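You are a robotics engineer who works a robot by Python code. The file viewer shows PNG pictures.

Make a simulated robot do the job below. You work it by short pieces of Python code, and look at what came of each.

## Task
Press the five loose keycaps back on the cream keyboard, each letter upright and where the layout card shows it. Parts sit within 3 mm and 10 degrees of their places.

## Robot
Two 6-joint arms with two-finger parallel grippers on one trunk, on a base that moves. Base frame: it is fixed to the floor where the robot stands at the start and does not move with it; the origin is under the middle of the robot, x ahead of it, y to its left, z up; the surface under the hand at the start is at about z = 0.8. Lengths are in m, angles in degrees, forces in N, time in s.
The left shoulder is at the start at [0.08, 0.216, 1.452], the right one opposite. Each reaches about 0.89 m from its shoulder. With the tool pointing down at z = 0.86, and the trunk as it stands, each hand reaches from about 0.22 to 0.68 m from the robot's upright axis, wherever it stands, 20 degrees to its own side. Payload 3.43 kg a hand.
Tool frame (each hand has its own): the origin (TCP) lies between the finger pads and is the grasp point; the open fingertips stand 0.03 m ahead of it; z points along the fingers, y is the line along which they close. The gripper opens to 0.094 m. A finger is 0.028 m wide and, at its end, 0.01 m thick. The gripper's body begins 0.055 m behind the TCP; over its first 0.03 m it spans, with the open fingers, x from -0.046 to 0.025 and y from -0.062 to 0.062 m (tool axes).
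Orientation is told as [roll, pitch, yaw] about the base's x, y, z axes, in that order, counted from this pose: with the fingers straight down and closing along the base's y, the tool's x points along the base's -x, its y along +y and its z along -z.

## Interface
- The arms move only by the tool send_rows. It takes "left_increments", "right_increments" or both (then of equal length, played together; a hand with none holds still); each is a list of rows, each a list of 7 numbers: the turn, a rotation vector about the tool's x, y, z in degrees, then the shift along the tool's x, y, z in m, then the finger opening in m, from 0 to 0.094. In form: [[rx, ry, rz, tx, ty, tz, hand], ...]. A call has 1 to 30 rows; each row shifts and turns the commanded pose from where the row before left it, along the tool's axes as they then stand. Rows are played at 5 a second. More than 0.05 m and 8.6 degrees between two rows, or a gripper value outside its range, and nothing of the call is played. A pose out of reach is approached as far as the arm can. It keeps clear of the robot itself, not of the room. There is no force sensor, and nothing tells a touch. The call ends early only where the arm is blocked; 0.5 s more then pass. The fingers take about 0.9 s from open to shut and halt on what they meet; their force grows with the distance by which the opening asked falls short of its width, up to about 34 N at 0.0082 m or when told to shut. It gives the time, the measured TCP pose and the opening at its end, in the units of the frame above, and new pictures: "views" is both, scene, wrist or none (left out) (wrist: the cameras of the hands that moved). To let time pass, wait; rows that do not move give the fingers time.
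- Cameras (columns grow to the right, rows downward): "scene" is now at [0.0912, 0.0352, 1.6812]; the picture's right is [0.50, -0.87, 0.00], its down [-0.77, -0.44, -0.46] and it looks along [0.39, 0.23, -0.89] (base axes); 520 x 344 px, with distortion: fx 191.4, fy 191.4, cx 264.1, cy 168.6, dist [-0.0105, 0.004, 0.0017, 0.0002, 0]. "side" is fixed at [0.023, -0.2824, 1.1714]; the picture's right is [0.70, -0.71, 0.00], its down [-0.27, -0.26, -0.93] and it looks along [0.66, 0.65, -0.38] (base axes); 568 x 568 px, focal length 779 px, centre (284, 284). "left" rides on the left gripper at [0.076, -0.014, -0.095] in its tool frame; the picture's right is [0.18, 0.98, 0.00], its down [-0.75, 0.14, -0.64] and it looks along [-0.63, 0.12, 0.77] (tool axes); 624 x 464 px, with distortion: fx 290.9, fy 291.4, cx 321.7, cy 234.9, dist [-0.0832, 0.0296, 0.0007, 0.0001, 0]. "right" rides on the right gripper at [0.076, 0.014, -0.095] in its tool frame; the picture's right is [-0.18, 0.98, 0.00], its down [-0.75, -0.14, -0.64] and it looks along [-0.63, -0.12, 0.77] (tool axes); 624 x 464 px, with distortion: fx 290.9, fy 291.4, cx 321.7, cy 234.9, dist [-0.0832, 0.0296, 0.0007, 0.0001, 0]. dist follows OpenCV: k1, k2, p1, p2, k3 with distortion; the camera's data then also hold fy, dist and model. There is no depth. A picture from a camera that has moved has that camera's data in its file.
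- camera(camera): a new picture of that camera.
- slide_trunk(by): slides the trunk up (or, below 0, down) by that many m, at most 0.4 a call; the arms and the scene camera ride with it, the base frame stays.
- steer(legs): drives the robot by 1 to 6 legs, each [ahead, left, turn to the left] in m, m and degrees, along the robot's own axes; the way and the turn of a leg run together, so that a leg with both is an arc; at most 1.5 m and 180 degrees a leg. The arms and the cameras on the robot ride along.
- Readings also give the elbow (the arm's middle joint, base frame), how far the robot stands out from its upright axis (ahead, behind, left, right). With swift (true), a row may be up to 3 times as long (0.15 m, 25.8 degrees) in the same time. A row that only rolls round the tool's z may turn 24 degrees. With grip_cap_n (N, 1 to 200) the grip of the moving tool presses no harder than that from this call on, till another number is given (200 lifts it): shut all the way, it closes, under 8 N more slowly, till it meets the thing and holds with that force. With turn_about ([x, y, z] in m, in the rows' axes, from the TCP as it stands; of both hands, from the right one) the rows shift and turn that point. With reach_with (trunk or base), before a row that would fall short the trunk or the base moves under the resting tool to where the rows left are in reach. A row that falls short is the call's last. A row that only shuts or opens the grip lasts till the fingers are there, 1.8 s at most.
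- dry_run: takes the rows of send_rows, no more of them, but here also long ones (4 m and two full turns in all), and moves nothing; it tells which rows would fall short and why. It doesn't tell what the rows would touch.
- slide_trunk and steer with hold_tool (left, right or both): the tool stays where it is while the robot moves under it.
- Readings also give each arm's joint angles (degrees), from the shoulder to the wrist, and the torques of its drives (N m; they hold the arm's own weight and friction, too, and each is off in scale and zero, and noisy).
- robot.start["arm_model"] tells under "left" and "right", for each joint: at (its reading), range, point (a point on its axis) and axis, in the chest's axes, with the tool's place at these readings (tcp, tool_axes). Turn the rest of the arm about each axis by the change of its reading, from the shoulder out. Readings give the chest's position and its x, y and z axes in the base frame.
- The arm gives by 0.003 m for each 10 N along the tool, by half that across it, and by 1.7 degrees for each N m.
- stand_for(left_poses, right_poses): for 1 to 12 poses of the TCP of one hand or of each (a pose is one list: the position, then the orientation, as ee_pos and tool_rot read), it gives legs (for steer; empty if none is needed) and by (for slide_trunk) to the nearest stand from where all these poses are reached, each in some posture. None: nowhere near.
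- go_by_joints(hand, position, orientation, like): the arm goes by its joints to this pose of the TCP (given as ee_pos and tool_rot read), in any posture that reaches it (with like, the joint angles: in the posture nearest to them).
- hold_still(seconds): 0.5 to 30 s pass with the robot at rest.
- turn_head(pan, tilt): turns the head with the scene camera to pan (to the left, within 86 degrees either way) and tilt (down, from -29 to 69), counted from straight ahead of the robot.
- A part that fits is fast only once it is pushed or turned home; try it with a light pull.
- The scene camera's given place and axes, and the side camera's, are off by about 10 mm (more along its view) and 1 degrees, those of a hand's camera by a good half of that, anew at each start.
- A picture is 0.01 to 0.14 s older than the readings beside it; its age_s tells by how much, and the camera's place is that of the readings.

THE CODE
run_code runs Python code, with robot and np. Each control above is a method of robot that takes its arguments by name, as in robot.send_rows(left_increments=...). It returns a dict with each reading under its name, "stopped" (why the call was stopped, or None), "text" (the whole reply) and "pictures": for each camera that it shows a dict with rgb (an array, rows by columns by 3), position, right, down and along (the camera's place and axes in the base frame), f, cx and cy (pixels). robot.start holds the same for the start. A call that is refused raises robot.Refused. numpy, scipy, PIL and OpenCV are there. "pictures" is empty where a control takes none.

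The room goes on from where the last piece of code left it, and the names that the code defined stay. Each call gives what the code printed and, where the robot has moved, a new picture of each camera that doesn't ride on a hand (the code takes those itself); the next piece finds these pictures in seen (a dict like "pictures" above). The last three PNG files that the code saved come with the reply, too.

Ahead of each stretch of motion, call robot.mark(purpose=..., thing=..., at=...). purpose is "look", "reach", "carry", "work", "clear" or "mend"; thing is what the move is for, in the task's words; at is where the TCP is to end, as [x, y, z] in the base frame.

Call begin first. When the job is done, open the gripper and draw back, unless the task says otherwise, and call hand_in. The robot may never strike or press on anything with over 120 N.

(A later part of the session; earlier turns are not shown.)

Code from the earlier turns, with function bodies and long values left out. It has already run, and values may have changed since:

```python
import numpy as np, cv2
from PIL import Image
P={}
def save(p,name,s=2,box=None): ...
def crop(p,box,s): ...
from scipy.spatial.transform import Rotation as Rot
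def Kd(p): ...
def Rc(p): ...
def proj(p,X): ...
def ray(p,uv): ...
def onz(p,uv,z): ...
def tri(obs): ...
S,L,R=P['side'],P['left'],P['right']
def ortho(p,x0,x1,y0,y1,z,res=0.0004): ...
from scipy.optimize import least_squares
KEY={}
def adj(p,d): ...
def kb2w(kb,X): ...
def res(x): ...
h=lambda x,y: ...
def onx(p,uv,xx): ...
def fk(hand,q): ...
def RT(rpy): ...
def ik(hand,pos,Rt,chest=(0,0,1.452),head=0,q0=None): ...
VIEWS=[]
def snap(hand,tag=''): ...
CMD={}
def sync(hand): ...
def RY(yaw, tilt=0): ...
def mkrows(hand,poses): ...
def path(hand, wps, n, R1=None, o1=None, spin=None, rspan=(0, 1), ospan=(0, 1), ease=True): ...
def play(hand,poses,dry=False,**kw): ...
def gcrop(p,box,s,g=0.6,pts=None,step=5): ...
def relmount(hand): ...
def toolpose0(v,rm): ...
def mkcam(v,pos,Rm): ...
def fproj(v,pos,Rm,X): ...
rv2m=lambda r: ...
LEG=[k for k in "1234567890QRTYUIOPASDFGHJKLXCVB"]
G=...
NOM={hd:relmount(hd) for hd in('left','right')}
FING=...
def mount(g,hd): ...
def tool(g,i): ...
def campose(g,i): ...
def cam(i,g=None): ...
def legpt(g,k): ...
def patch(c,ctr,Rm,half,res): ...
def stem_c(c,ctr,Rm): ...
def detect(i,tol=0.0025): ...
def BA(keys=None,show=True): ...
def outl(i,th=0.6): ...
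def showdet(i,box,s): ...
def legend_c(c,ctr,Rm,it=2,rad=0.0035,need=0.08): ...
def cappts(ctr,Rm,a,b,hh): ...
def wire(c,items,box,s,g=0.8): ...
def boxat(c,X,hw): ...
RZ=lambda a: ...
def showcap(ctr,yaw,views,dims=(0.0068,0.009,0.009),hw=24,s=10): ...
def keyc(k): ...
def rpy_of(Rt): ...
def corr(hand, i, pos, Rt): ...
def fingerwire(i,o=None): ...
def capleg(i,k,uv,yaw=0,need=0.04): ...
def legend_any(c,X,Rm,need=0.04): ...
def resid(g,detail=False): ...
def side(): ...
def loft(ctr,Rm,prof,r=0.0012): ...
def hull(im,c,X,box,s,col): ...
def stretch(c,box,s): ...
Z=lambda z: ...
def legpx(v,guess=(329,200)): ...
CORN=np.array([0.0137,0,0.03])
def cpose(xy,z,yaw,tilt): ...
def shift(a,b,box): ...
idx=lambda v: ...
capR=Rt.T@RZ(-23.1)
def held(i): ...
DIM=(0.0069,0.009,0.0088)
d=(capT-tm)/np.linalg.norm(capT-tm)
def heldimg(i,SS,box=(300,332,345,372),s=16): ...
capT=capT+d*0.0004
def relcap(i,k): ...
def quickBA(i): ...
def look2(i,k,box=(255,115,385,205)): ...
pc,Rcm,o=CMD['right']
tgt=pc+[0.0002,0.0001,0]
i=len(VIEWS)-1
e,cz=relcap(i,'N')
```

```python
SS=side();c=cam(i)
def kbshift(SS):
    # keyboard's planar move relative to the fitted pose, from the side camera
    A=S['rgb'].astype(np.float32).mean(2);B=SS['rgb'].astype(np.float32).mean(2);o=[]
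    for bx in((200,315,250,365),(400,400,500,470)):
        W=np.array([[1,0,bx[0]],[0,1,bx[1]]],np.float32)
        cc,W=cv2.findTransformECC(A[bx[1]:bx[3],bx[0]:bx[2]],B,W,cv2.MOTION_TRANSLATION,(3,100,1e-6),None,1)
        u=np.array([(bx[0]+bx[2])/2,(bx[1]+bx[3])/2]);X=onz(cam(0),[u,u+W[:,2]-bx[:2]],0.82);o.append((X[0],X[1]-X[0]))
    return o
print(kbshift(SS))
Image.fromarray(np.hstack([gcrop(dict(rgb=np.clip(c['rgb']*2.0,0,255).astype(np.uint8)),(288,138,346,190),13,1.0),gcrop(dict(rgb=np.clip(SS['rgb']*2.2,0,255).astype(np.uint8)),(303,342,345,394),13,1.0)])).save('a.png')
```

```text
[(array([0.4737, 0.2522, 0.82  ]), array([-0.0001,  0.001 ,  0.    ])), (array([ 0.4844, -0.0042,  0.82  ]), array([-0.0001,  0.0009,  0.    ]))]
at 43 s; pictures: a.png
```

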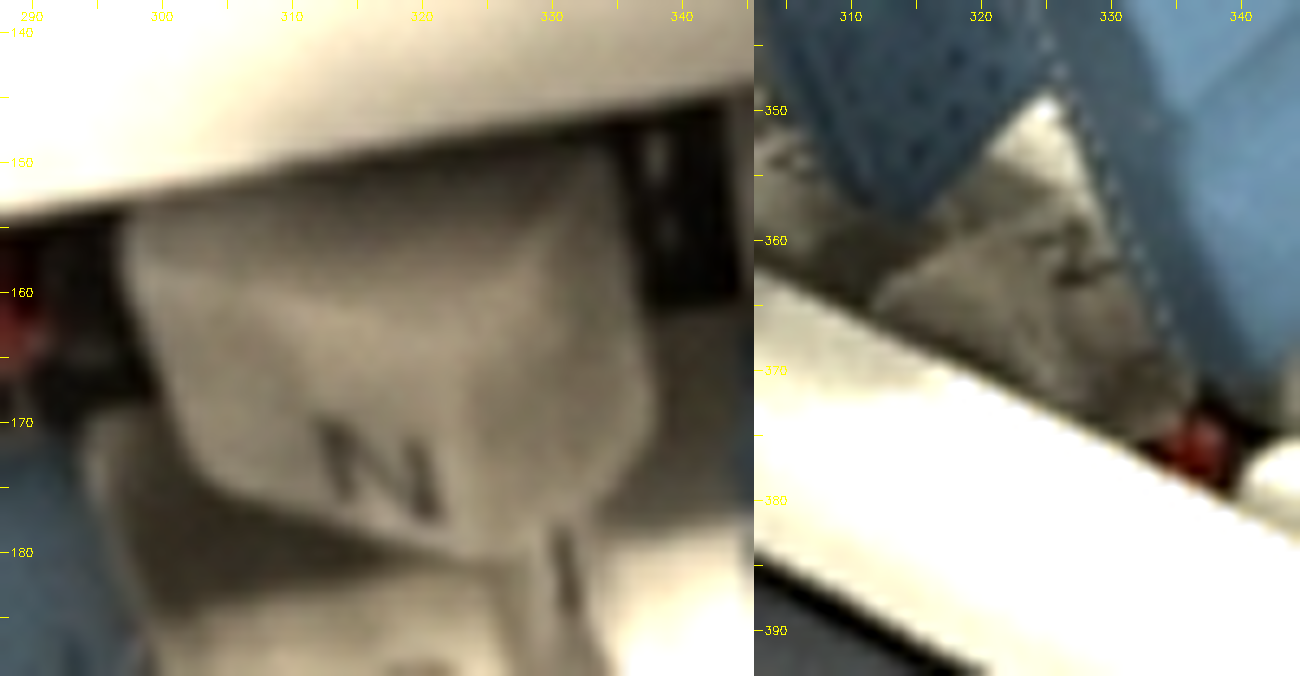

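```python
EP=['k1'];G['k1']=np.array([-0.0001,0.00095,0.0]);VIEWS[i]['ep']='k1'
KC=np.array([0.51,0.14,0])
def kbof(g,ep):
    if ep is None:return g['kb']
    d=g[ep];Rz_=rv2m([0,0,d[2]])
    return np.r_[Rz_@(g['kb'][:3]-KC)+KC+[d[0],d[1],0],Rot.from_matrix(Rz_@rv2m(g['kb'][3:])).as_rotvec()]
def kbnow():return kbof(G,EP[-1])
def keyc(k):return kb2w(kbnow(),[*(KEY[k]*G['pitch'][0]),0])[0]
FILLED=set()
def detect(i,tol=0.0025):
    if i<0:i+=len(VIEWS)
    v=VIEWS[i];v.setdefault('ep',EP[-1]);kb=kbof(G,v['ep'])
    c=cam(i);Rk=rv2m(kb[3:]);o={};so={}
    for k in LEG:
        X=kb2w(kb,legpt(G,k))[0]
        if (X-c['position'])@c['along']<0.5*np.linalg.norm(X-c['position']):continue
        r=legend_c(c,X,Rk)
        if r is not None and np.linalg.norm(r[1]-X)<tol:o[k]=r[0]
    for k in set('WEZNM')-FILLED:
        X=kb2w(kb,[*(KEY[k]*G['pitch'][0]),G['zs'][0]])[0]
        if (X-c['position'])@c['along']<0.5*np.linalg.norm(X-c['position']):continue
        r=stem_c(c,X,Rk)
        if r is not None:so[k]=r
    v['leg']=o;v['stem']=so;v.setdefault('caps',{})
    return ''.join(o),''.join(so)
for v_ in VIEWS:v_.setdefault('ep',None)
def viewres(g,i):
    v=VIEWS[i];kb=kbof(g,v['ep']);Rk=rv2m(kb[3:])
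    X=[Rk@legpt(g,k)+kb[:3] for k in v['leg']]+[Rk@np.r_[KEY[k]*g['pitch'][0],g['zs'][0]]+kb[:3] for k in v['stem']]+[np.r_[g['c'+k],g['zcap'][0]] for k in v['caps']]
    if not X:return np.zeros((0,2)),np.zeros(0)
    U=np.array(list(v['leg'].values())+list(v['stem'].values())+list(v['caps'].values()))
    sg=np.array([0.25]*len(v['leg'])+[0.5]*len(v['stem'])+[0.25]*len(v['caps']))*(2 if v['hand']=='side' else 1)
    return fproj(v,*campose(g,i),np.array(X))-U,sg
rob=lambda r:np.sign(r)*np.sqrt(4*np.log1p(r*r/4))
def outl(i,th=0.6):
    v=VIEWS[i];e,_=viewres(G,i);ks=list(v['leg'])+['s'+k for k in v['stem']]+['c'+k for k in v['caps']]
    return {k:np.round(a,1).tolist() for k,a in zip(ks,e) if np.linalg.norm(a)>th}
def blocks():
    B=[]
    for i,v in enumerate(VIEWS):
        if 'leg' not in v:continue
        ks=['kb','pitch','off','zs','zcap']+([v['ep']] if v['ep'] else [])+['l'+k for k in v['leg']]+['c'+k for k in v['caps']]+(['side'] if v['hand']=='side' else ['m'+v['hand'],'v%d'%i])
        def f(g,i=i):
            e,sg=viewres(g,i);return rob((e/sg[:,None]).ravel())
        B.append((f,ks))
    for hd in FING:
        def f(g,hd=hd):
            F=np.array(FING[hd]);w,do,zt=g['fing'];X=np.c_[F[:,1]*w,F[:,2]*(F[:,0]/2+do),np.full(len(F),zt)]
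            return np.r_[((fproj(P[hd],*mount(g,hd),X)-F[:,3:])/0.4).ravel(),(g['m'+hd][:3]-NOM[hd][0])/0.004,g['m'+hd][3:]/0.008]
        B.append((f,['fing','m'+hd]))
    B.append((lambda g:np.r_[g['side'][:3]/0.007,g['side'][3:]/0.012,(g['pitch'][0]-0.01905)/0.0002,g['kb'][3]/0.002,(g['fing'][2]-0.03)/0.0001,g['fing'][1]/0.0005],['side','pitch','kb','fing']))
    for k in G:
        if k[0]=='v':B.append((lambda g,k=k:np.r_[g[k][:3]/0.0006,g[k][3:]/0.0012],[k]))
        if k[0]=='l':B.append((lambda g,k=k:g[k]/0.0006,[k]))
        if k[0]=='k' and k!='kb':B.append((lambda g,k=k:g[k]/[0.01,0.01,0.05],[k]))
    return B
def BA(keys=None,show=False,it=8):
    for i,v in enumerate(VIEWS):
        if v['hand']!='side' and 'leg' in v:G.setdefault('v%d'%i,np.zeros(6))
    keys=list(G) if keys is None else keys;sz=np.cumsum([0]+[len(G[k]) for k in keys]);at=dict(zip(keys,sz))
    B=[(f,[k for k in ks if k in at]) for f,ks in blocks()];B=[b for b in B if b[1]]
    for _ in range(it):
        H=np.eye(sz[-1])*1e-2;gr=np.zeros(sz[-1]);cost=0
        for f,ks in B:
            r=f(G)
            if not len(r):continue
            J=[];ix=[]
            for k in ks:
                for a in range(len(G[k])):
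                    g=dict(G);g[k]=G[k].copy();g[k][a]+=1e-6;J.append((f(g)-r)/1e-6);ix.append(at[k]+a)
            J=np.array(J);H[np.ix_(ix,ix)]+=J@J.T;gr[ix]+=J@r;cost+=r@r/2
        d=-np.linalg.solve(H,gr)*0.8
        for k in keys:G[k]=G[k]+d[at[k]:at[k]+len(G[k])]
        if abs(d).max()<5e-6:break
    if show:
        sd=np.sqrt(np.diag(np.linalg.inv(H)));print('cost',cost)
        for k in keys:
            if k[0] not in 'vl':print(k,np.round(G[k]*1000,2),'+-',np.round(sd[at[k]:at[k]+len(G[k])]*1000,2))
def quickBA(i):BA(keys=['v%d'%i],it=15)
def relcap(i,k):
    p,Rt=tool(G,i);e=p+Rt@capT-keyc(k);cz=(p+Rt@CORN-keyc(k))[2]
    print('cap rel socket mm',np.round(e*1000,2),'corner z',round(cz*1000,2),'cap rpy',np.round(Rot.from_matrix(rv2m(kbnow()[3:]).T@Rt@capR).as_euler('xyz',degrees=True),2));return e,cz
BA(show=True);relcap(i,'N')
c=cam(i);SS=side();Rk=rv2m(kbnow()[3:]);K0=keyc('N')
a_,b_,h_=0.0065,0.0086,0.0088
obs=[(c,[0.0023,0.0024,0],(317,174),1),(c,[a_,-a_,0],(303,175.5),1),(c,[a_,a_,0],(324.5,181),.7),(c,[-a_,-a_,0],(297.5,158.5),.7),(c,[-a_,a_,0],(321.5,163.5),.5),(c,[-b_,b_,-h_],(334,148.5),1),(c,[b_,b_,-h_],(338.2,169),1),(SS,[0.0023,0.0024,0],(326.3,360.8),2),(SS,[-b_,b_,-h_],(311.5,365),2)]
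def cp(z):return K0+Rk@z[:3],Rk@Rot.from_euler('xyz',z[3:],degrees=True).as_matrix()
f=lambda z:np.concatenate([(proj(cc_,cp(z)[0]+cp(z)[1]@np.array(X))[0]-u)*w for cc_,X,u,w in obs])
s=least_squares(f,[0,-0.005,0.003,20,0,0],x_scale=[.001]*3+[3]*3);print(s.x[:3]*1000,s.x[3:],np.round(s.fun,1))
X=cappts(*cp(s.x),*DIM);print(np.round((X-K0)@Rk*1000,1))
Image.fromarray(np.hstack([wire(c,[(X,(255,0,0))],(288,138,346,190),13,0.5),wire(SS,[(X,(255,0,0))],(303,342,345,394),13,0.5)])).save('a.png')
```

```text
cost 337.22389132201846
kb [567.9  281.96 829.02  -0.16  -1.98 -61.58] +- [0.47 0.31 0.45 1.05 1.91 1.46]
pitch [19.05] +- [0.03]
off [2.13 2.89] +- [0.16 0.13]
zs [-5.61] +- [0.11]
side [-1.04  7.5   1.7  -0.02 -5.63  8.02] +- [1.76 2.36 1.93 2.92 2.25 3.08]
fing [13.46  0.69 30.  ] +- [0.07 0.12 0.1 ]
zcap [808.49] +- [0.5]
mleft [ 71.96  -9.92 -96.95   3.56  -1.19   8.15] +- [0.41 0.29 0.46 2.54 1.7  1.12]
mright [ 76.99  12.97 -99.04   1.22   2.57   0.24] +- [0.31 0.22 0.44 1.77 1.24 0.82]
cN [381.64   1.26] +- [0.33 0.25]
cW [679.43 205.07] +- [0.61 0.47]
cE [701.88 258.2 ] +- [0.56 0.42]
cM [771.94 265.5 ] +- [0.69 0.5 ]
cN2 [381.22   0.68] +- [0.47 0.35]
cN7 [383.18   5.16] +- [0.47 0.32]
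k1 [ 0.22  0.55 -2.29] +- [0.67 0.63 1.79]
cap rel socket mm [-0.18 -3.12  8.42] corner z 0.46 cap rpy [-0.21  0.44  0.06]
[-0.3404 -6.3381  1.8613] [27.35    2.1463 -0.4993] [ 0.5 -0.1  0.1 -1.   1.3 -0.2 -0.1  0.1  0.5  0.7 -0.8 -0.4 -1.   1.2  1.3 -0.5 -1.3  0.4]
[[  6.7  -0.3   4.8]
 [  6.4 -12.5  -1.6]
 [ -7.4 -12.4  -1. ]
 [ -7.1  -0.2   5.3]
 [  8.6   5.6  -2.2]
 [  8.2 -10.4 -10.4]
 [ -9.8 -10.2  -9.7]
 [ -9.4   5.8  -1.5]]
at 43 s; pictures: a.png
```

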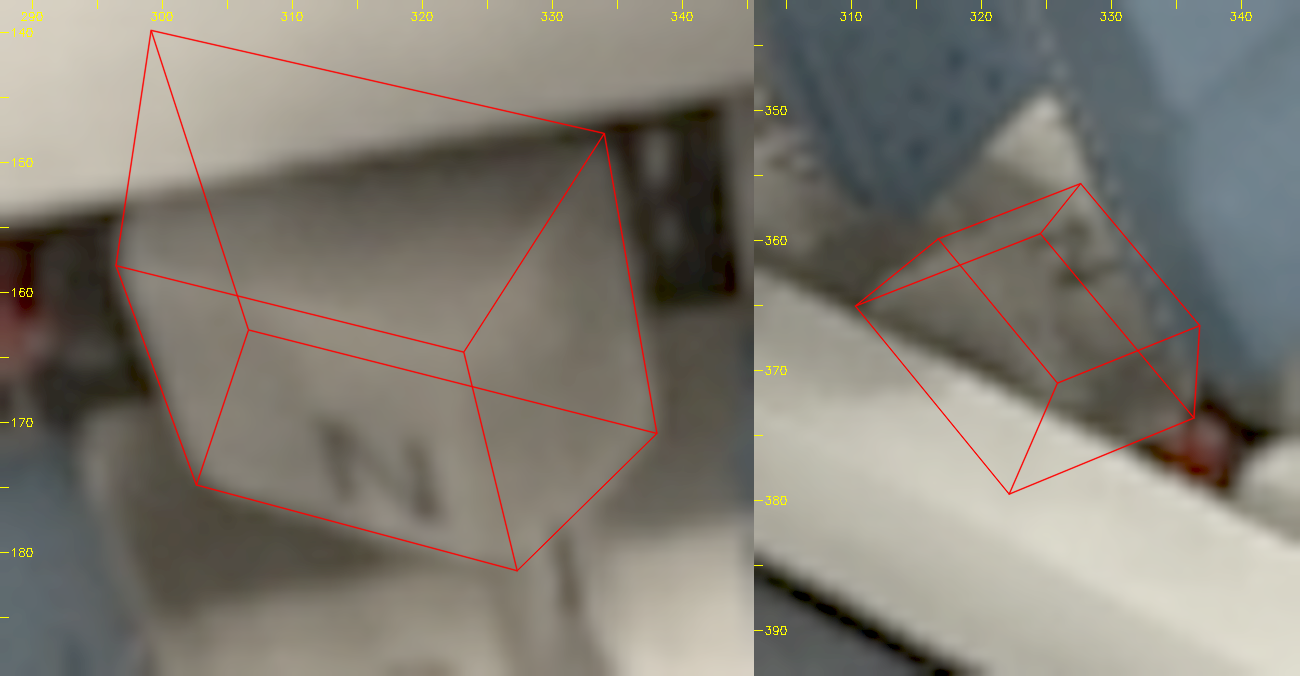

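```python
kb_=kbnow();Rk=rv2m(kb_[3:]);kyaw=np.degrees(kb_[5]);K0=keyc('N')
RX=lambda a:rv2m([np.radians(a),0,0])
def fpose(C,roll,o,sgn=-1,tilt=25):
    Rt=RZ(kyaw)@RX(roll)@RY(0,tilt);return K0+Rk@(np.array(C)/1000)-Rt@[0.0137,sgn*o/2,0.03],Rt,o
# offset between commanded and true pose, from the last free views
OFF=CMD['right'][0]-[0.0002,0.0001,0]-tool(G,i-1)[0];print(OFF)
robot.mark(purpose='mend',thing='N keycap',at=fpose((-0.4,-7.3,2.2),10,0.03)[0].tolist())
def wo(ps):return [(p+OFF,R_,o) for p,R_,o in ps]
ps=wo([fpose((-0.4,-14.5,3),2,0.0245),fpose((-0.4,-15.5,3),6,0.030),fpose((-0.4,-15.5,1),10,0.030),fpose((-0.4,-15,-1),10,0.030),fpose((-0.4,-14.5,-2.0),10,0.030),fpose((-0.4,-14.5,-2.0),10,0.030)])
ps=[(p,R_,0.030) for p,R_,o in ps]
play('right',ps)
v=snap('right','mendN1');i=len(VIEWS)-1;print(detect(i));quickBA(i)
def corners(i):
    p,Rt=tool(G,i);o=VIEWS[i]['open'];r=[(p+Rt@[0.0137,s_*o/2,0.03]-K0)@Rk*1000 for s_ in(-1,1)];print('corners',np.round(r,2));return r
corners(i);look2(i,'N')
```

```text
[-0.0008 -0.0006 -0.    ]
right t 43.8 stopped None pos [0.4912, 0.1339, 0.8617] rot [10.8, -24.4, -8.2] open 0.0296 | cmd [0.4906 0.1333 0.862 ] 
   q [-48.8, 11.3, 0.0, 85.4, -2.5, -70.2, 28.1] tq [-0.76, 12.62, -2.45, 10.4, 0.37, 1.14, 0.06]
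('13478QRUASDFHJXCV', 'WZE')
corners [[ -0.36 -14.22  -2.76]
 [ -0.38  14.95   2.29]]
at 44 s; pictures: scene, side, a.png, b.png
```

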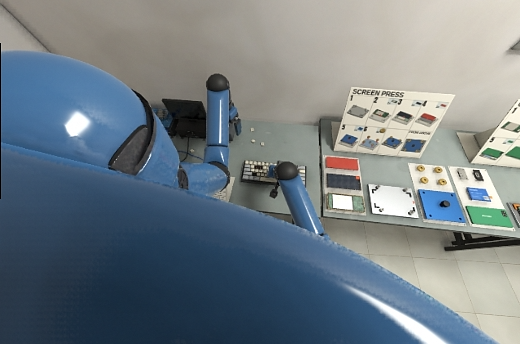

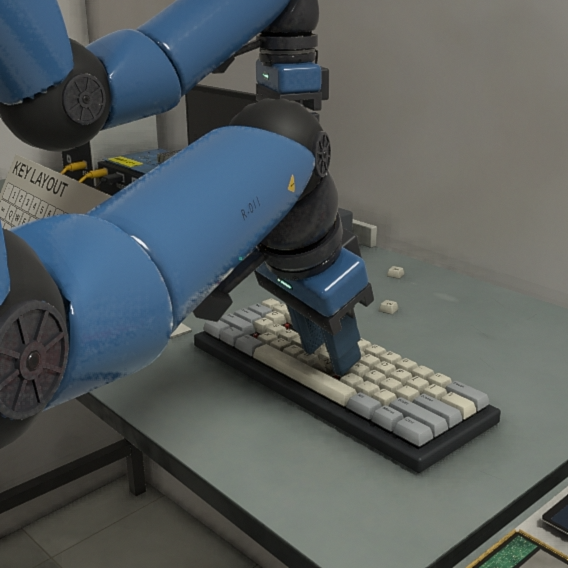

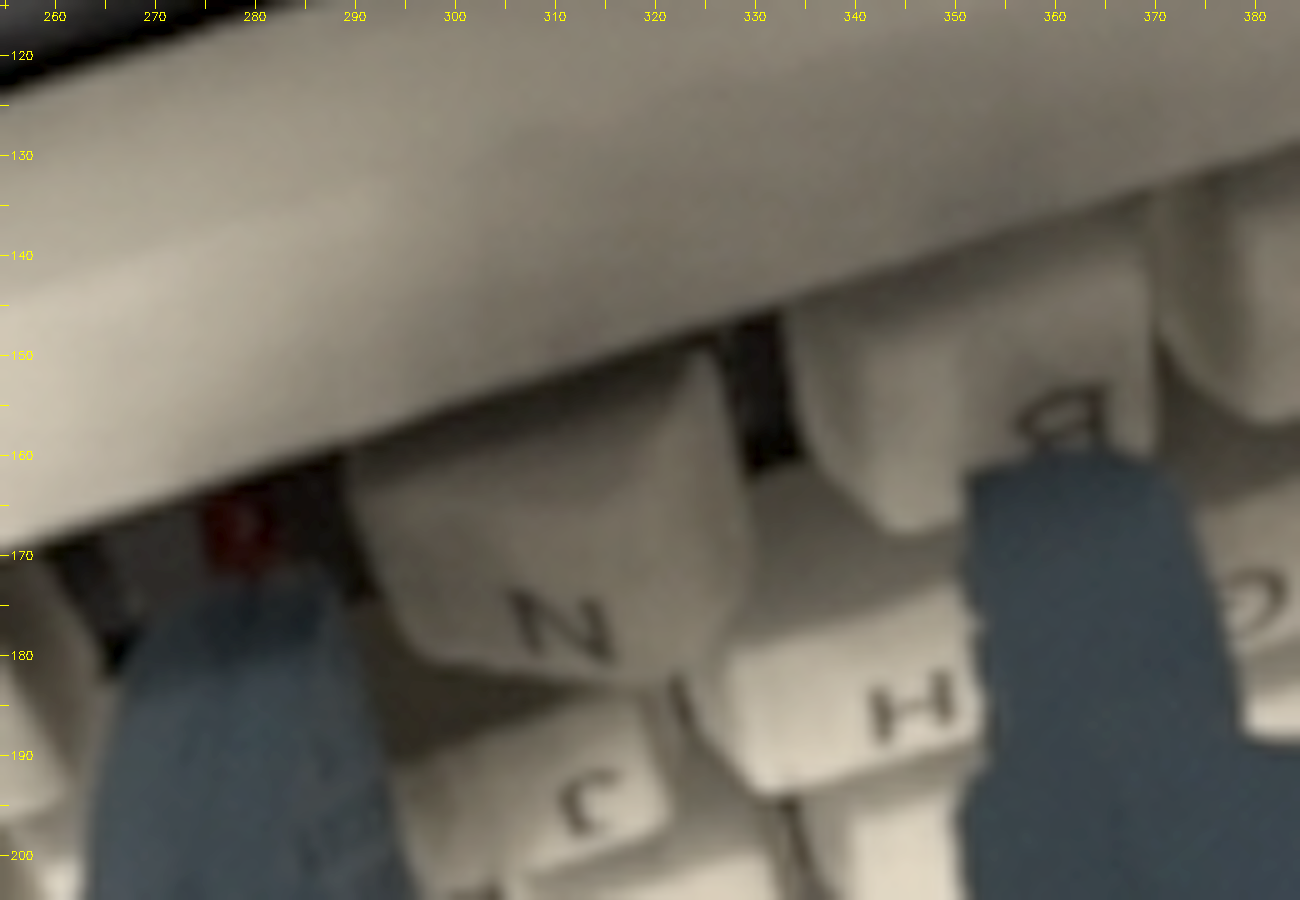

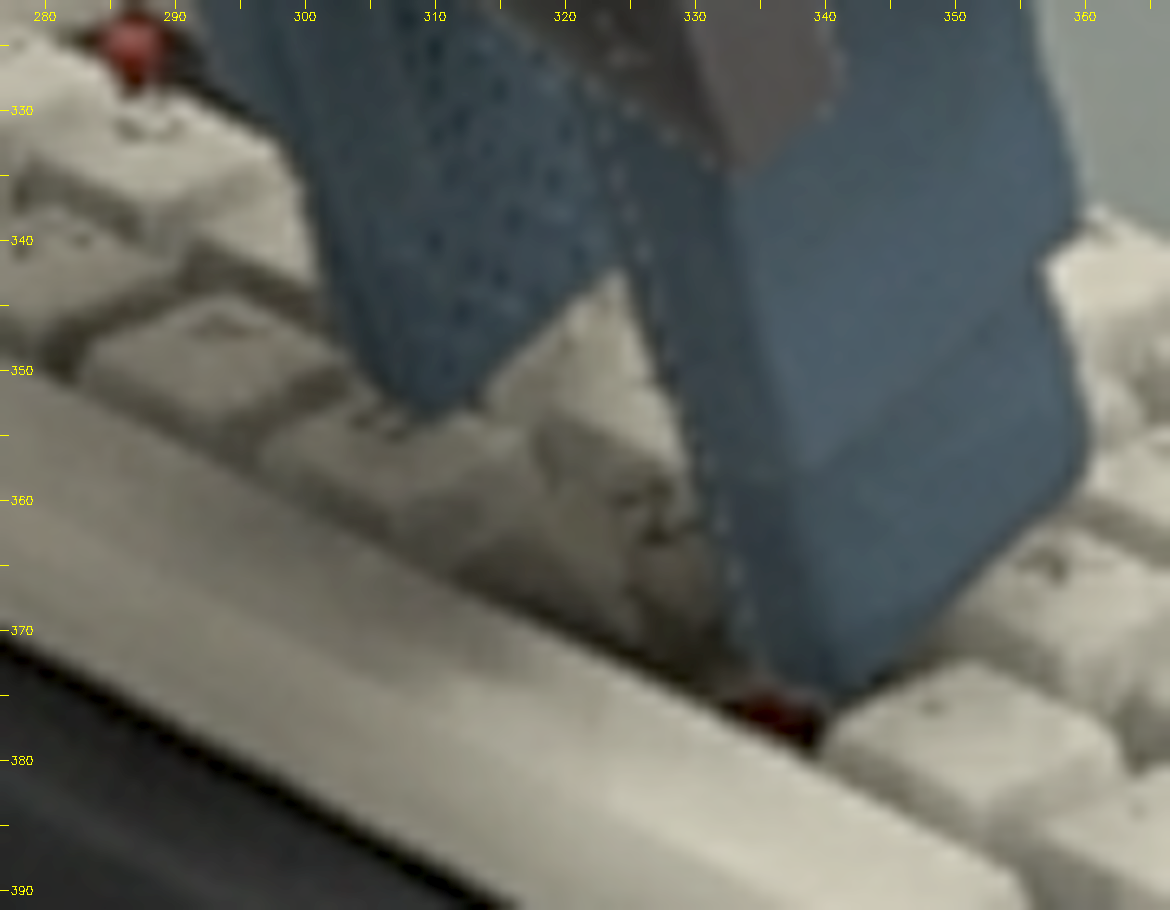

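```python
def nudge(steps,o=None):
    pc,Rcm,o0=CMD['right'];o=o0 if o is None else o
    play('right',[(pc+Rk@(np.array(s_)/1000),Rcm,o) for s_ in steps])
nudge([(0,1.3,0),(0,2.4,0.1),(0,3.3,1.2),(0,4.2,2.3)])
v=snap('right','mendN2');i=len(VIEWS)-1;print(detect(i));quickBA(i);corners(i);look2(i,'N')
```

```text
right t 45.1 stopped None pos [0.4911, 0.1366, 0.8645] rot [11.3, -24.3, -8.3] open 0.0296 | cmd [0.4909 0.1375 0.8643] 
   q [-49.0, 11.4, 0.0, 85.6, -2.2, -70.5, 28.4] tq [0.02, 12.05, -2.73, 10.2, 0.62, 0.88, -0.04]
('123478QRUPASDFHJLXCV', 'WMZE')
corners [[ -0.36 -10.71  -0.34]
 [ -0.38  18.42   4.94]]
at 45 s; pictures: scene, side, a.png, b.png
```

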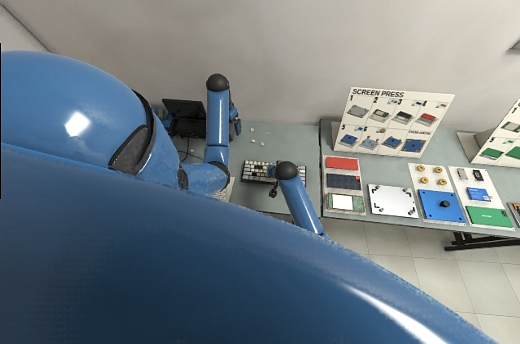

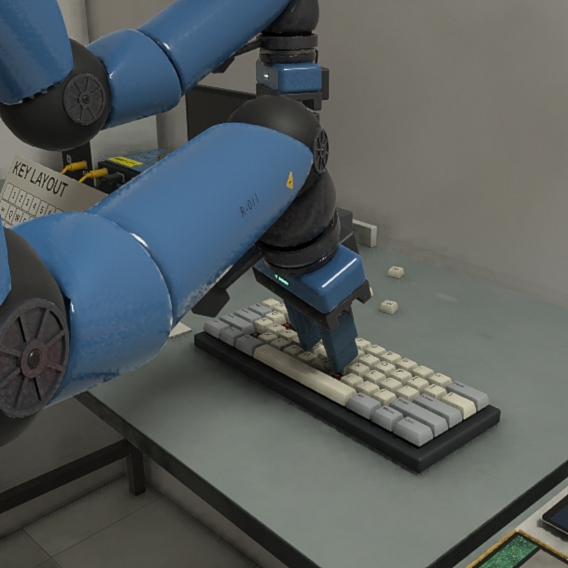

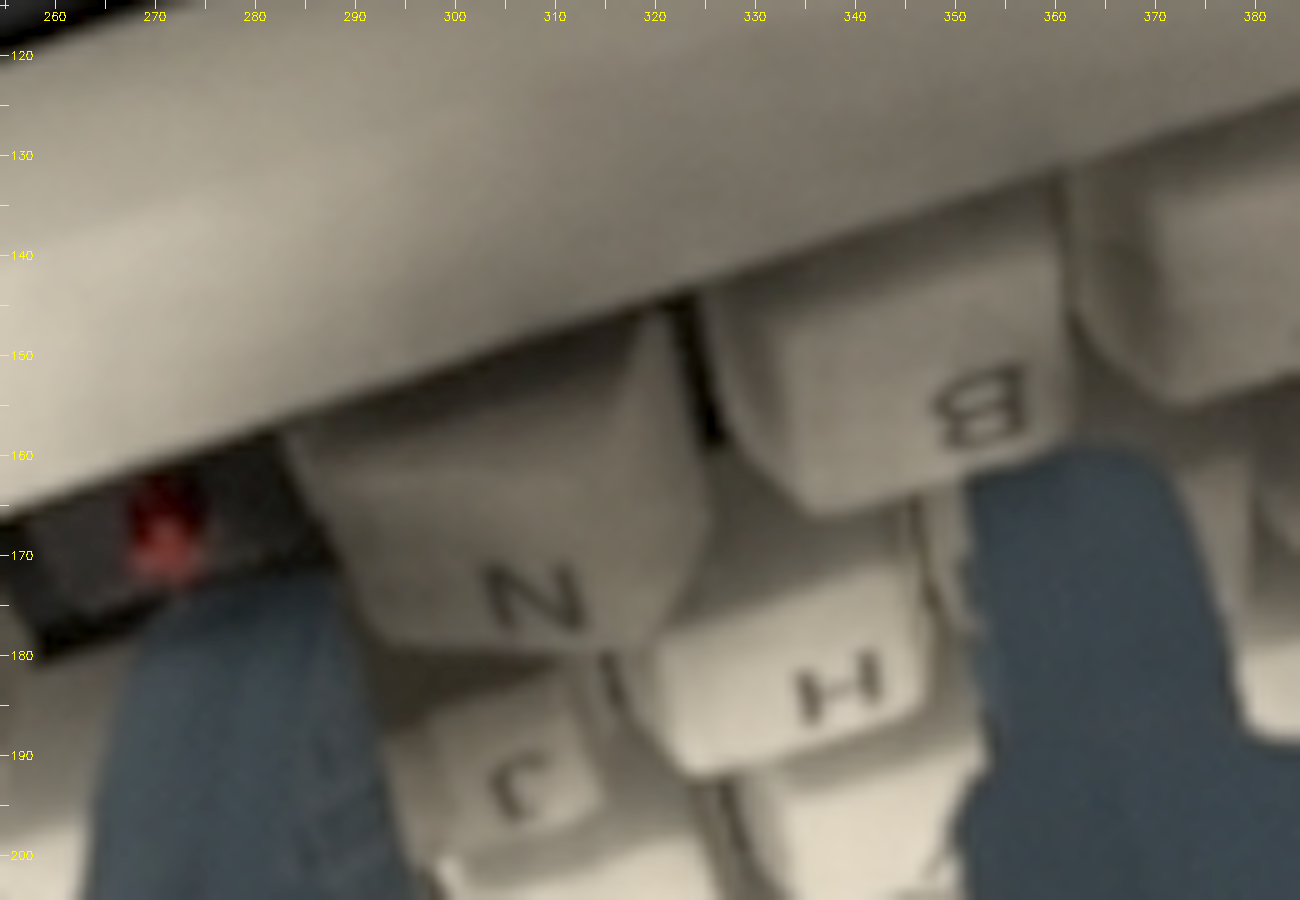

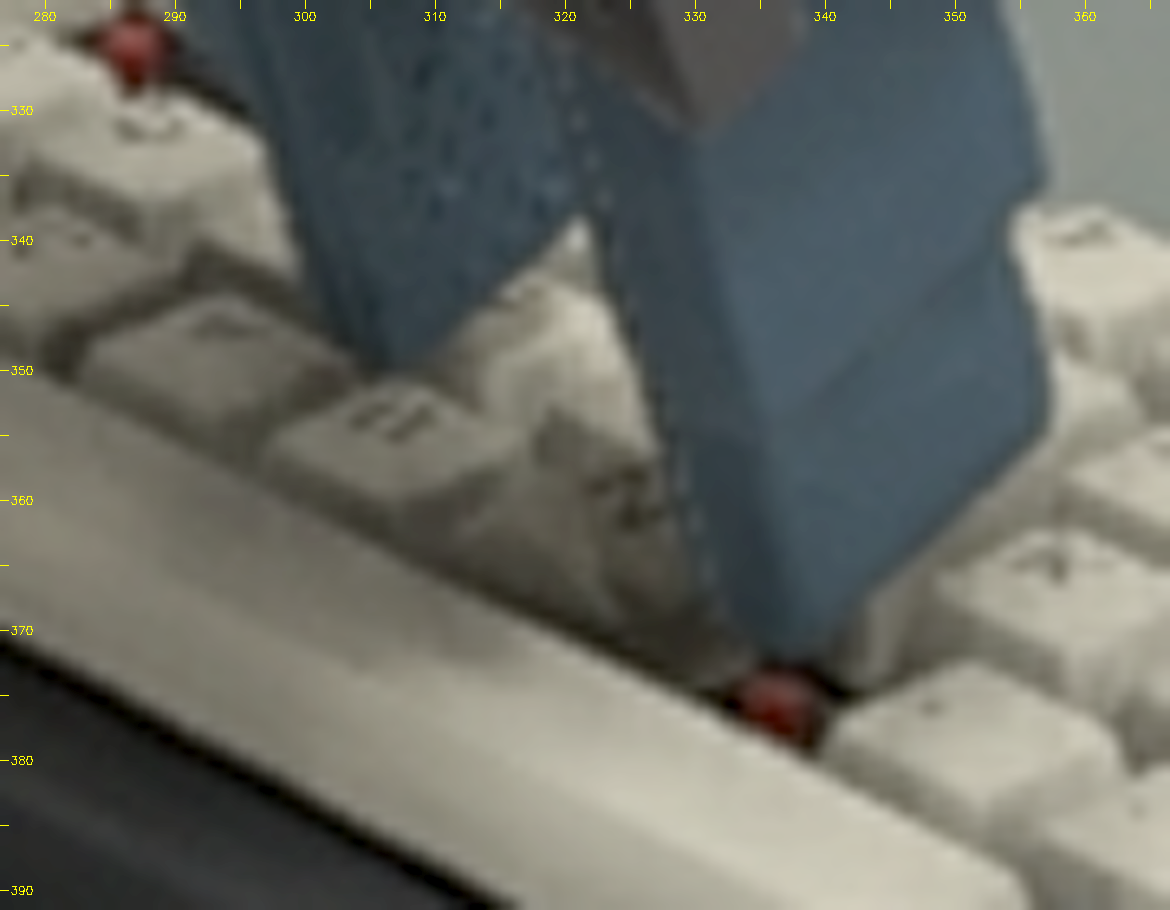

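```python
c=cam(i);SS=side()
def fitcap(obs,z0=(0,-0.005,0.003,20,0,0)):
    f=lambda z:np.concatenate([(proj(cc_,cp(z)[0]+cp(z)[1]@np.array(X))[0]-u)*w for cc_,X,u,w in obs])
    s=least_squares(f,z0,x_scale=[.001]*3+[3]*3);print(s.x[:3]*1000,s.x[3:],np.round(s.fun,1))
    X=cappts(*cp(s.x),*DIM);print(np.round((X-K0)@Rk*1000,1));return X
X=fitcap([(c,[0.0023,0.0024,0],(308,174.3),1),(c,[a_,-a_,0],(292.5,179),1),(c,[a_,a_,0],(316,180.3),.7),(c,[-a_,-a_,0],(286.5,162),.5),(c,[-a_,a_,0],(313,163.3),.5),(c,[-b_,b_,-h_],(320.5,144.5),1),(c,[b_,b_,-h_],(325.5,166),1),(SS,[0.0023,0.0024,0],(324.3,359.7),2),(SS,[-b_,b_,-h_],(310.3,364.5),1)])
Image.fromarray(np.hstack([wire(c,[(X,(255,0,0))]+fingerwire(i),(278,138,336,190),13,0.5),wire(SS,[(X,(255,0,0))]+fingerwire(i),(303,342,345,394),13,0.5)])).save('a.png')
```

```text
[-1.0862 -4.1732  2.5625] [23.017   2.1071 -0.7832] [ 0.2 -0.4  0.2 -0.8  1.2 -0.9 -0.1  0.2  0.2 -0.1 -0.7  0.4 -0.8  1.1  0.7 -0.5 -1.4  0.4]
[[  6.    2.1   5. ]
 [  5.6 -10.6  -0.4]
 [ -8.2 -10.4   0.1]
 [ -7.8   2.3   5.5]
 [  7.9   7.4  -2.3]
 [  7.4  -9.1  -9.4]
 [-10.6  -8.9  -8.7]
 [-10.1   7.7  -1.7]]
at 45 s; pictures: a.png
```

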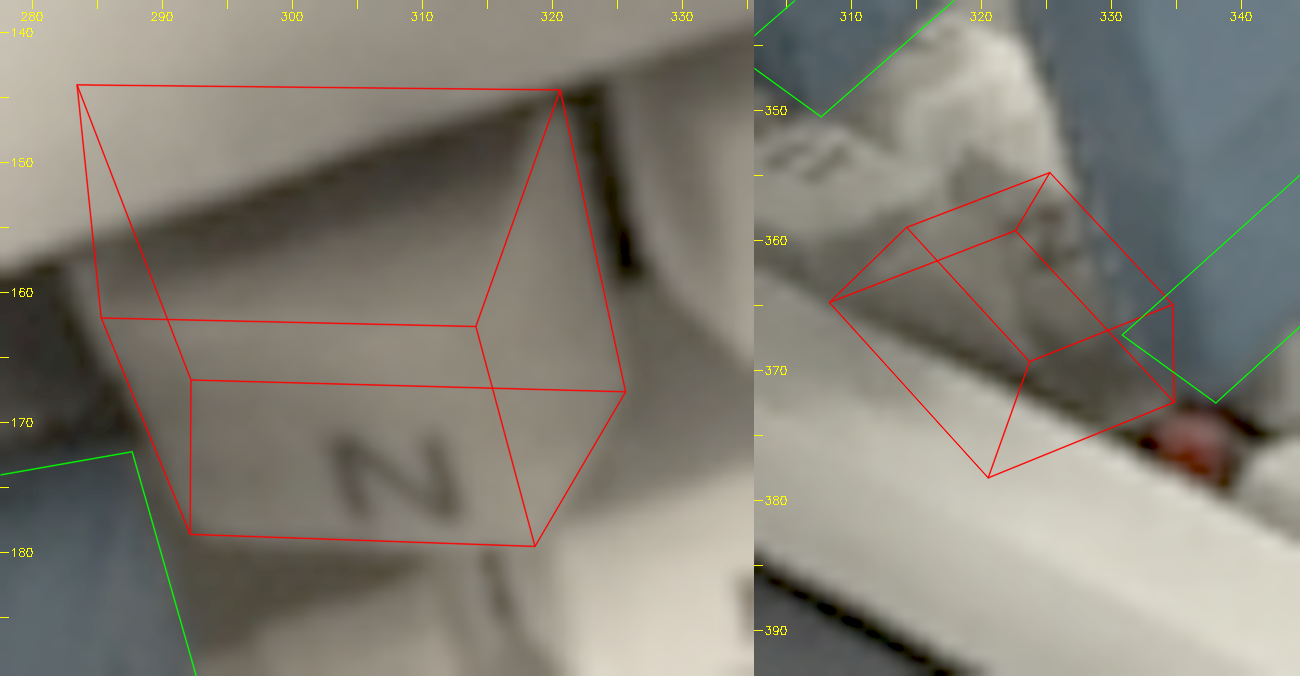

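```python
nudge([(0,0.8,0.6),(0,1.6,1.3),(0,2.3,1.8),(0,2.8,2.0)])
v=snap('right','mendN3');i=len(VIEWS)-1;print(detect(i));quickBA(i);corners(i);look2(i,'N')
```

```text
right t 45.9 stopped None pos [0.491, 0.1392, 0.8654] rot [11.3, -24.3, -8.3] open 0.0296 | cmd [0.4911 0.1403 0.8663] 
   q [-49.3, 11.5, 0.0, 85.8, -2.4, -70.8, 28.7] tq [-0.42, 11.88, -2.37, 10.03, 0.57, 1.03, 0.0]
('123478QRUPASDFHLXCVB', 'WMZE')
corners [[-0.86 -8.76  1.61]
 [-0.85 20.36  6.9 ]]
at 46 s; pictures: scene, side, a.png, b.png
```

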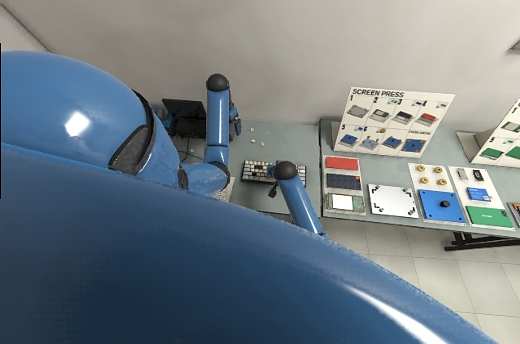

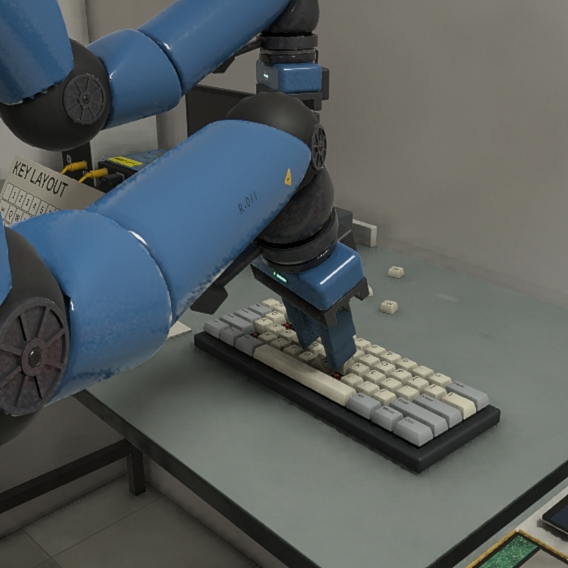

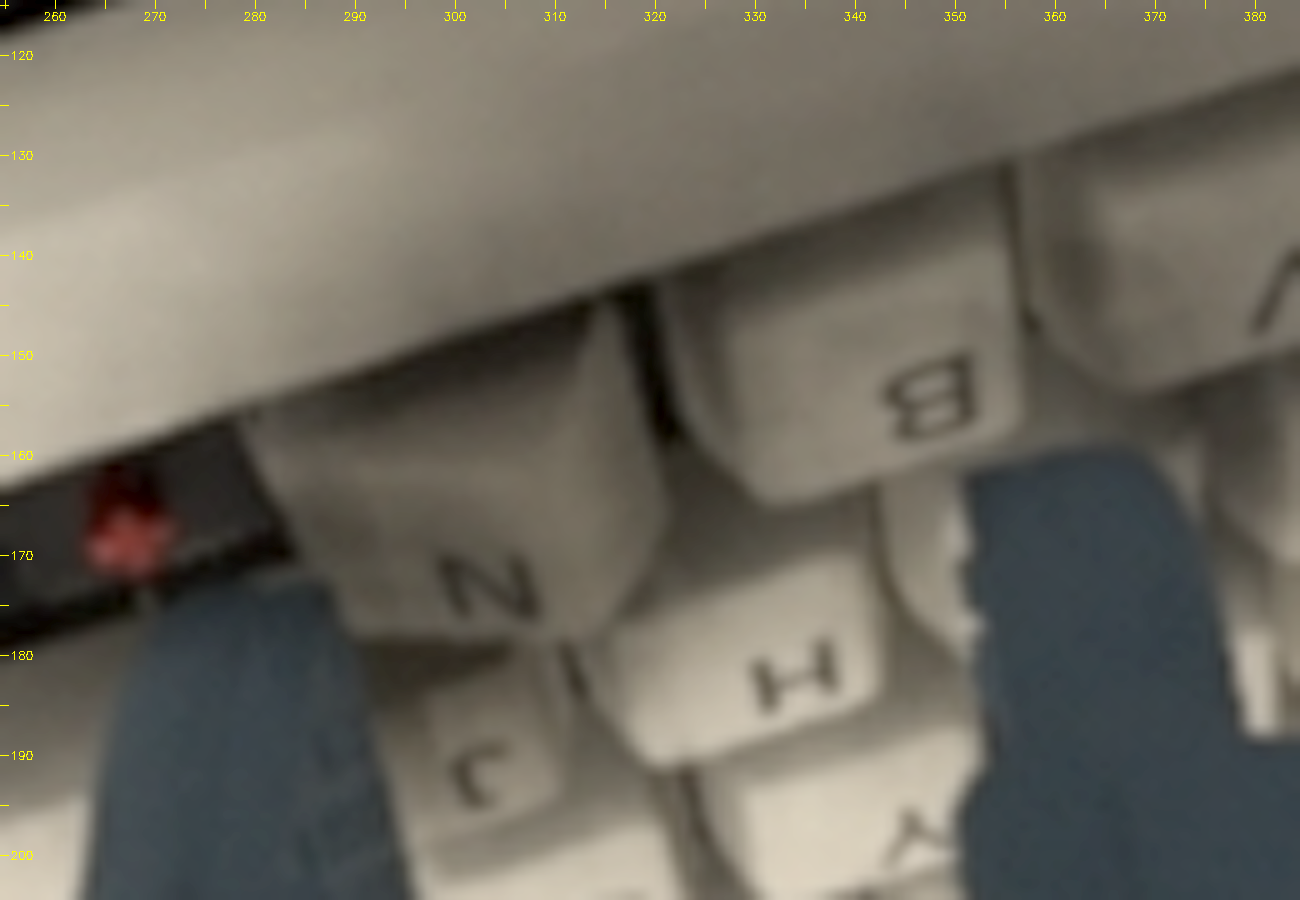

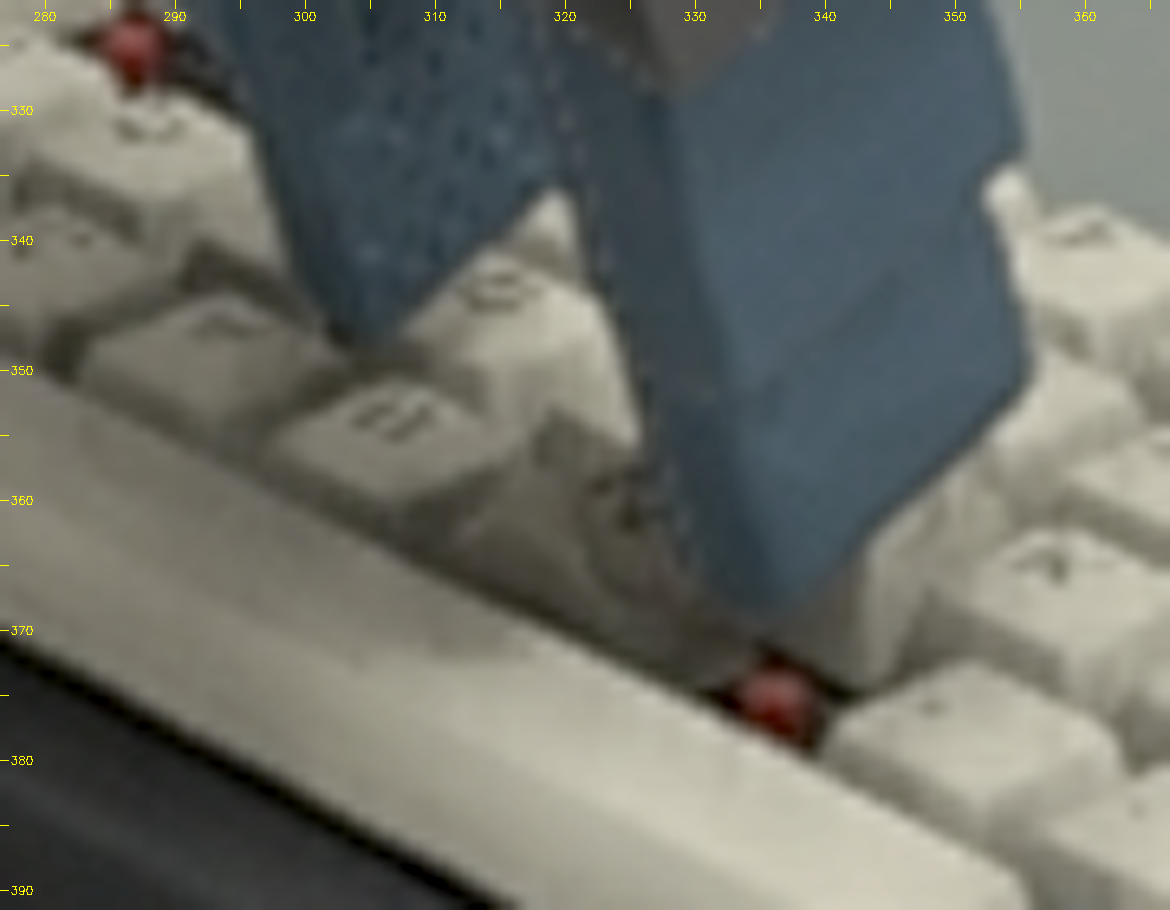

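```python
def cposeK(C,roll=0,o=0.0,tilt=25):
    Rt=RZ(kyaw)@RX(roll)@RY(0,tilt);return K0+Rk@(np.array(C)/1000)-Rt@CORN,Rt,o
OFF=np.array([-0.0004,0.0,0.0004])
robot.mark(purpose='mend',thing='N keycap',at=cposeK((0,0,4))[0].tolist())
ps=wo([cposeK((-0.6,5,9),9,0.03),cposeK((-0.6,1,11),5,0.0),cposeK((-0.6,-5,11),1,0.0),cposeK((-0.6,-8,9),0),cposeK((-0.6,-8,7.3),0)])
play('right',ps)
v=snap('right','mendN4');i=len(VIEWS)-1;print(detect(i));quickBA(i);r_=corners(i);look2(i,'N')
```

```text
right t 47.2 stopped None pos [0.4917, 0.1301, 0.8682] rot [0.2, -24.6, -3.6] open 0.0001 | cmd [0.4907 0.1314 0.8696] 
   q [-52.1, 13.4, 0.0, 84.4, -11.9, -76.2, 29.6] tq [-1.04, 13.13, -2.33, 9.59, 0.28, 1.09, 0.02]
('1234560QRTYOPASDFGHLXCVB', 'WMZE')
corners [[-0.25 -8.53  7.22]
 [-0.25 -8.43  7.22]]
at 47 s; pictures: scene, side, a.png, b.png
```

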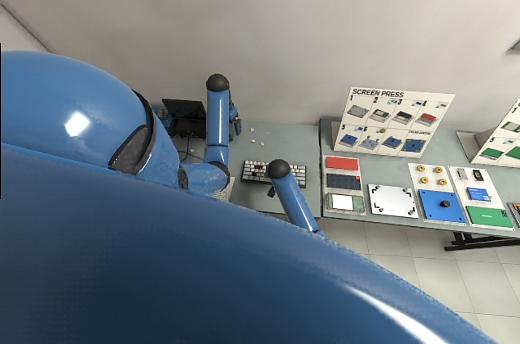

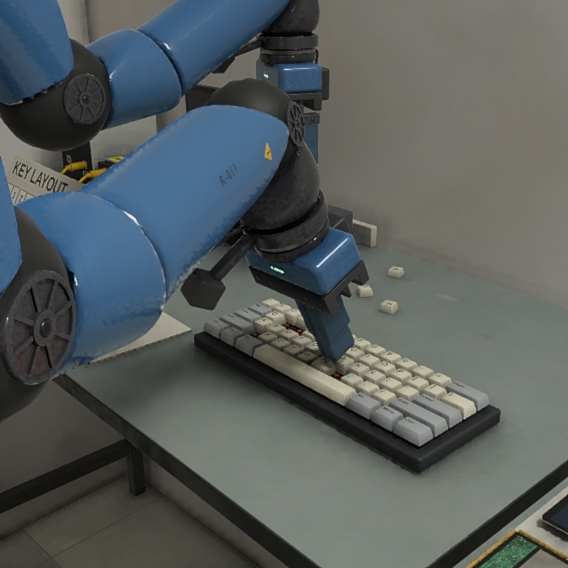

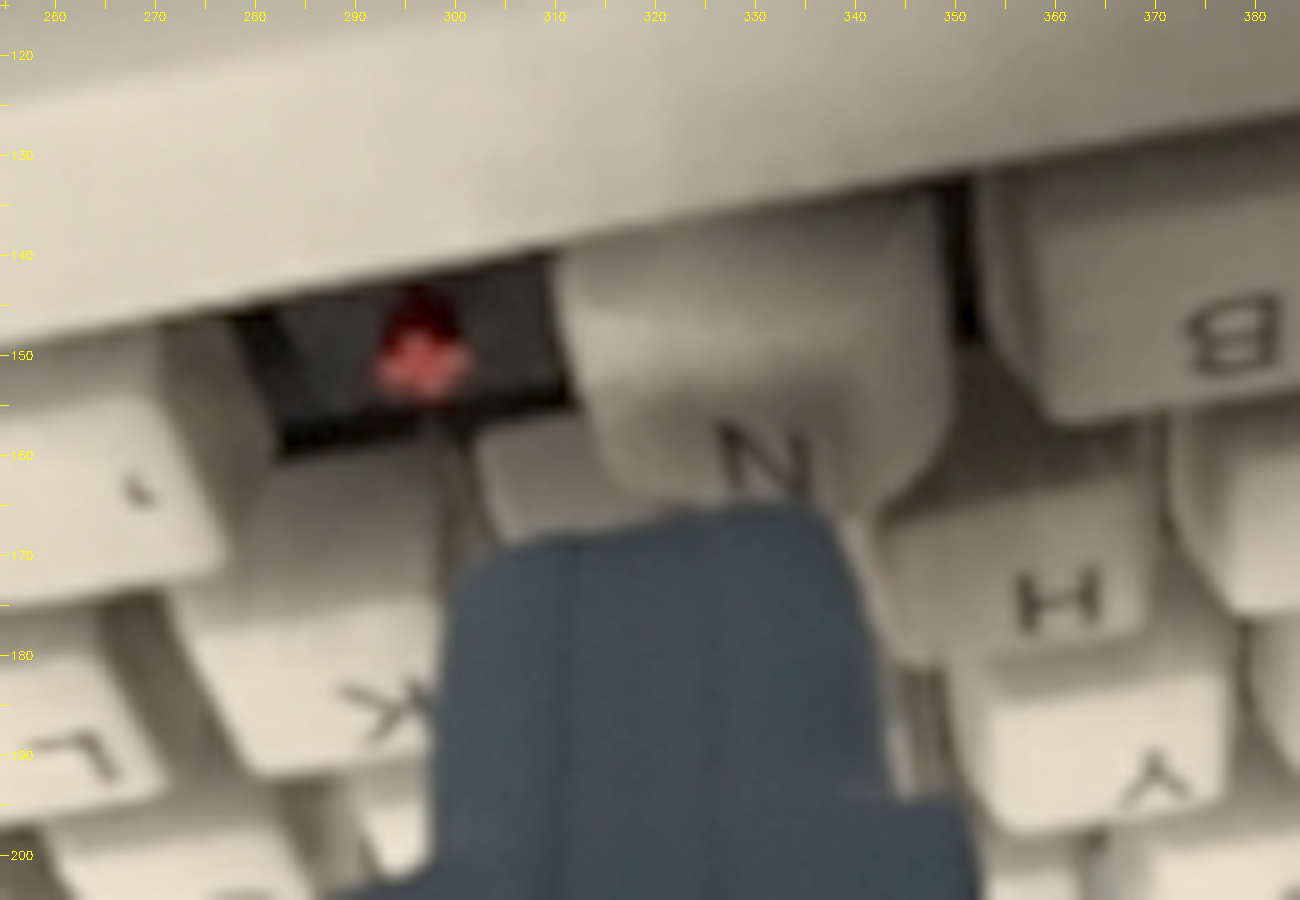

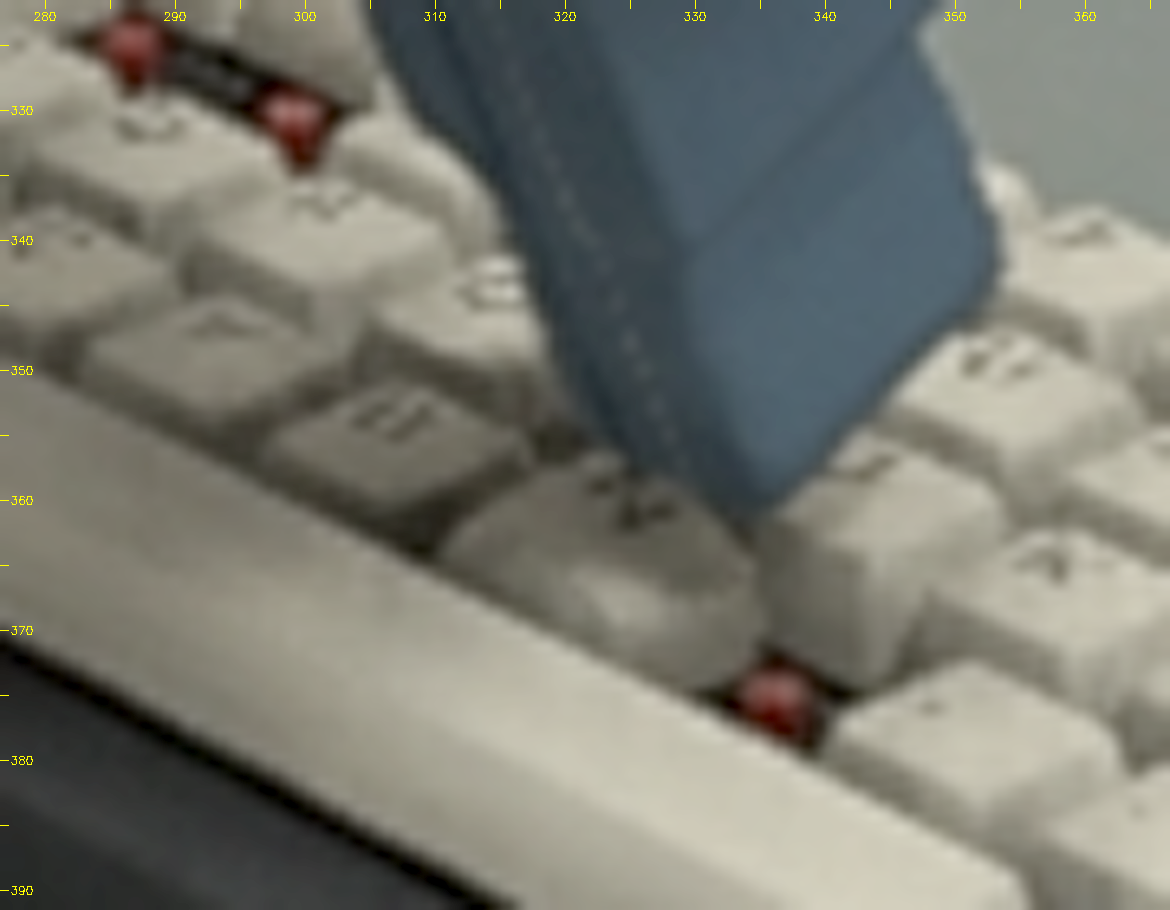

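```python
nudge([(0,2.5,-0.9),(0,5,-1.8),(0,7,-2.4),(0,8.8,-3.0),(0,10.3,-3.4)])
v=snap('right','mendN5');i=len(VIEWS)-1;print(detect(i));quickBA(i);r_=corners(i);look2(i,'N')
```

```text
right t 48.6 stopped None pos [0.4912, 0.1406, 0.8668] rot [0.3, -24.7, -3.6] open 0.0001 | cmd [0.4914 0.1416 0.8662] 
   q [-53.3, 14.3, 0.0, 82.5, -12.4, -75.4, 31.1] tq [-0.83, 12.59, -2.9, 10.13, 0.23, 0.86, -0.05]
('1234560QRTOPASDFGKLXCV', 'WMZE')
corners [[-0.19  2.5   4.09]
 [-0.19  2.6   4.09]]
at 49 s; pictures: scene, side, a.png, b.png
```

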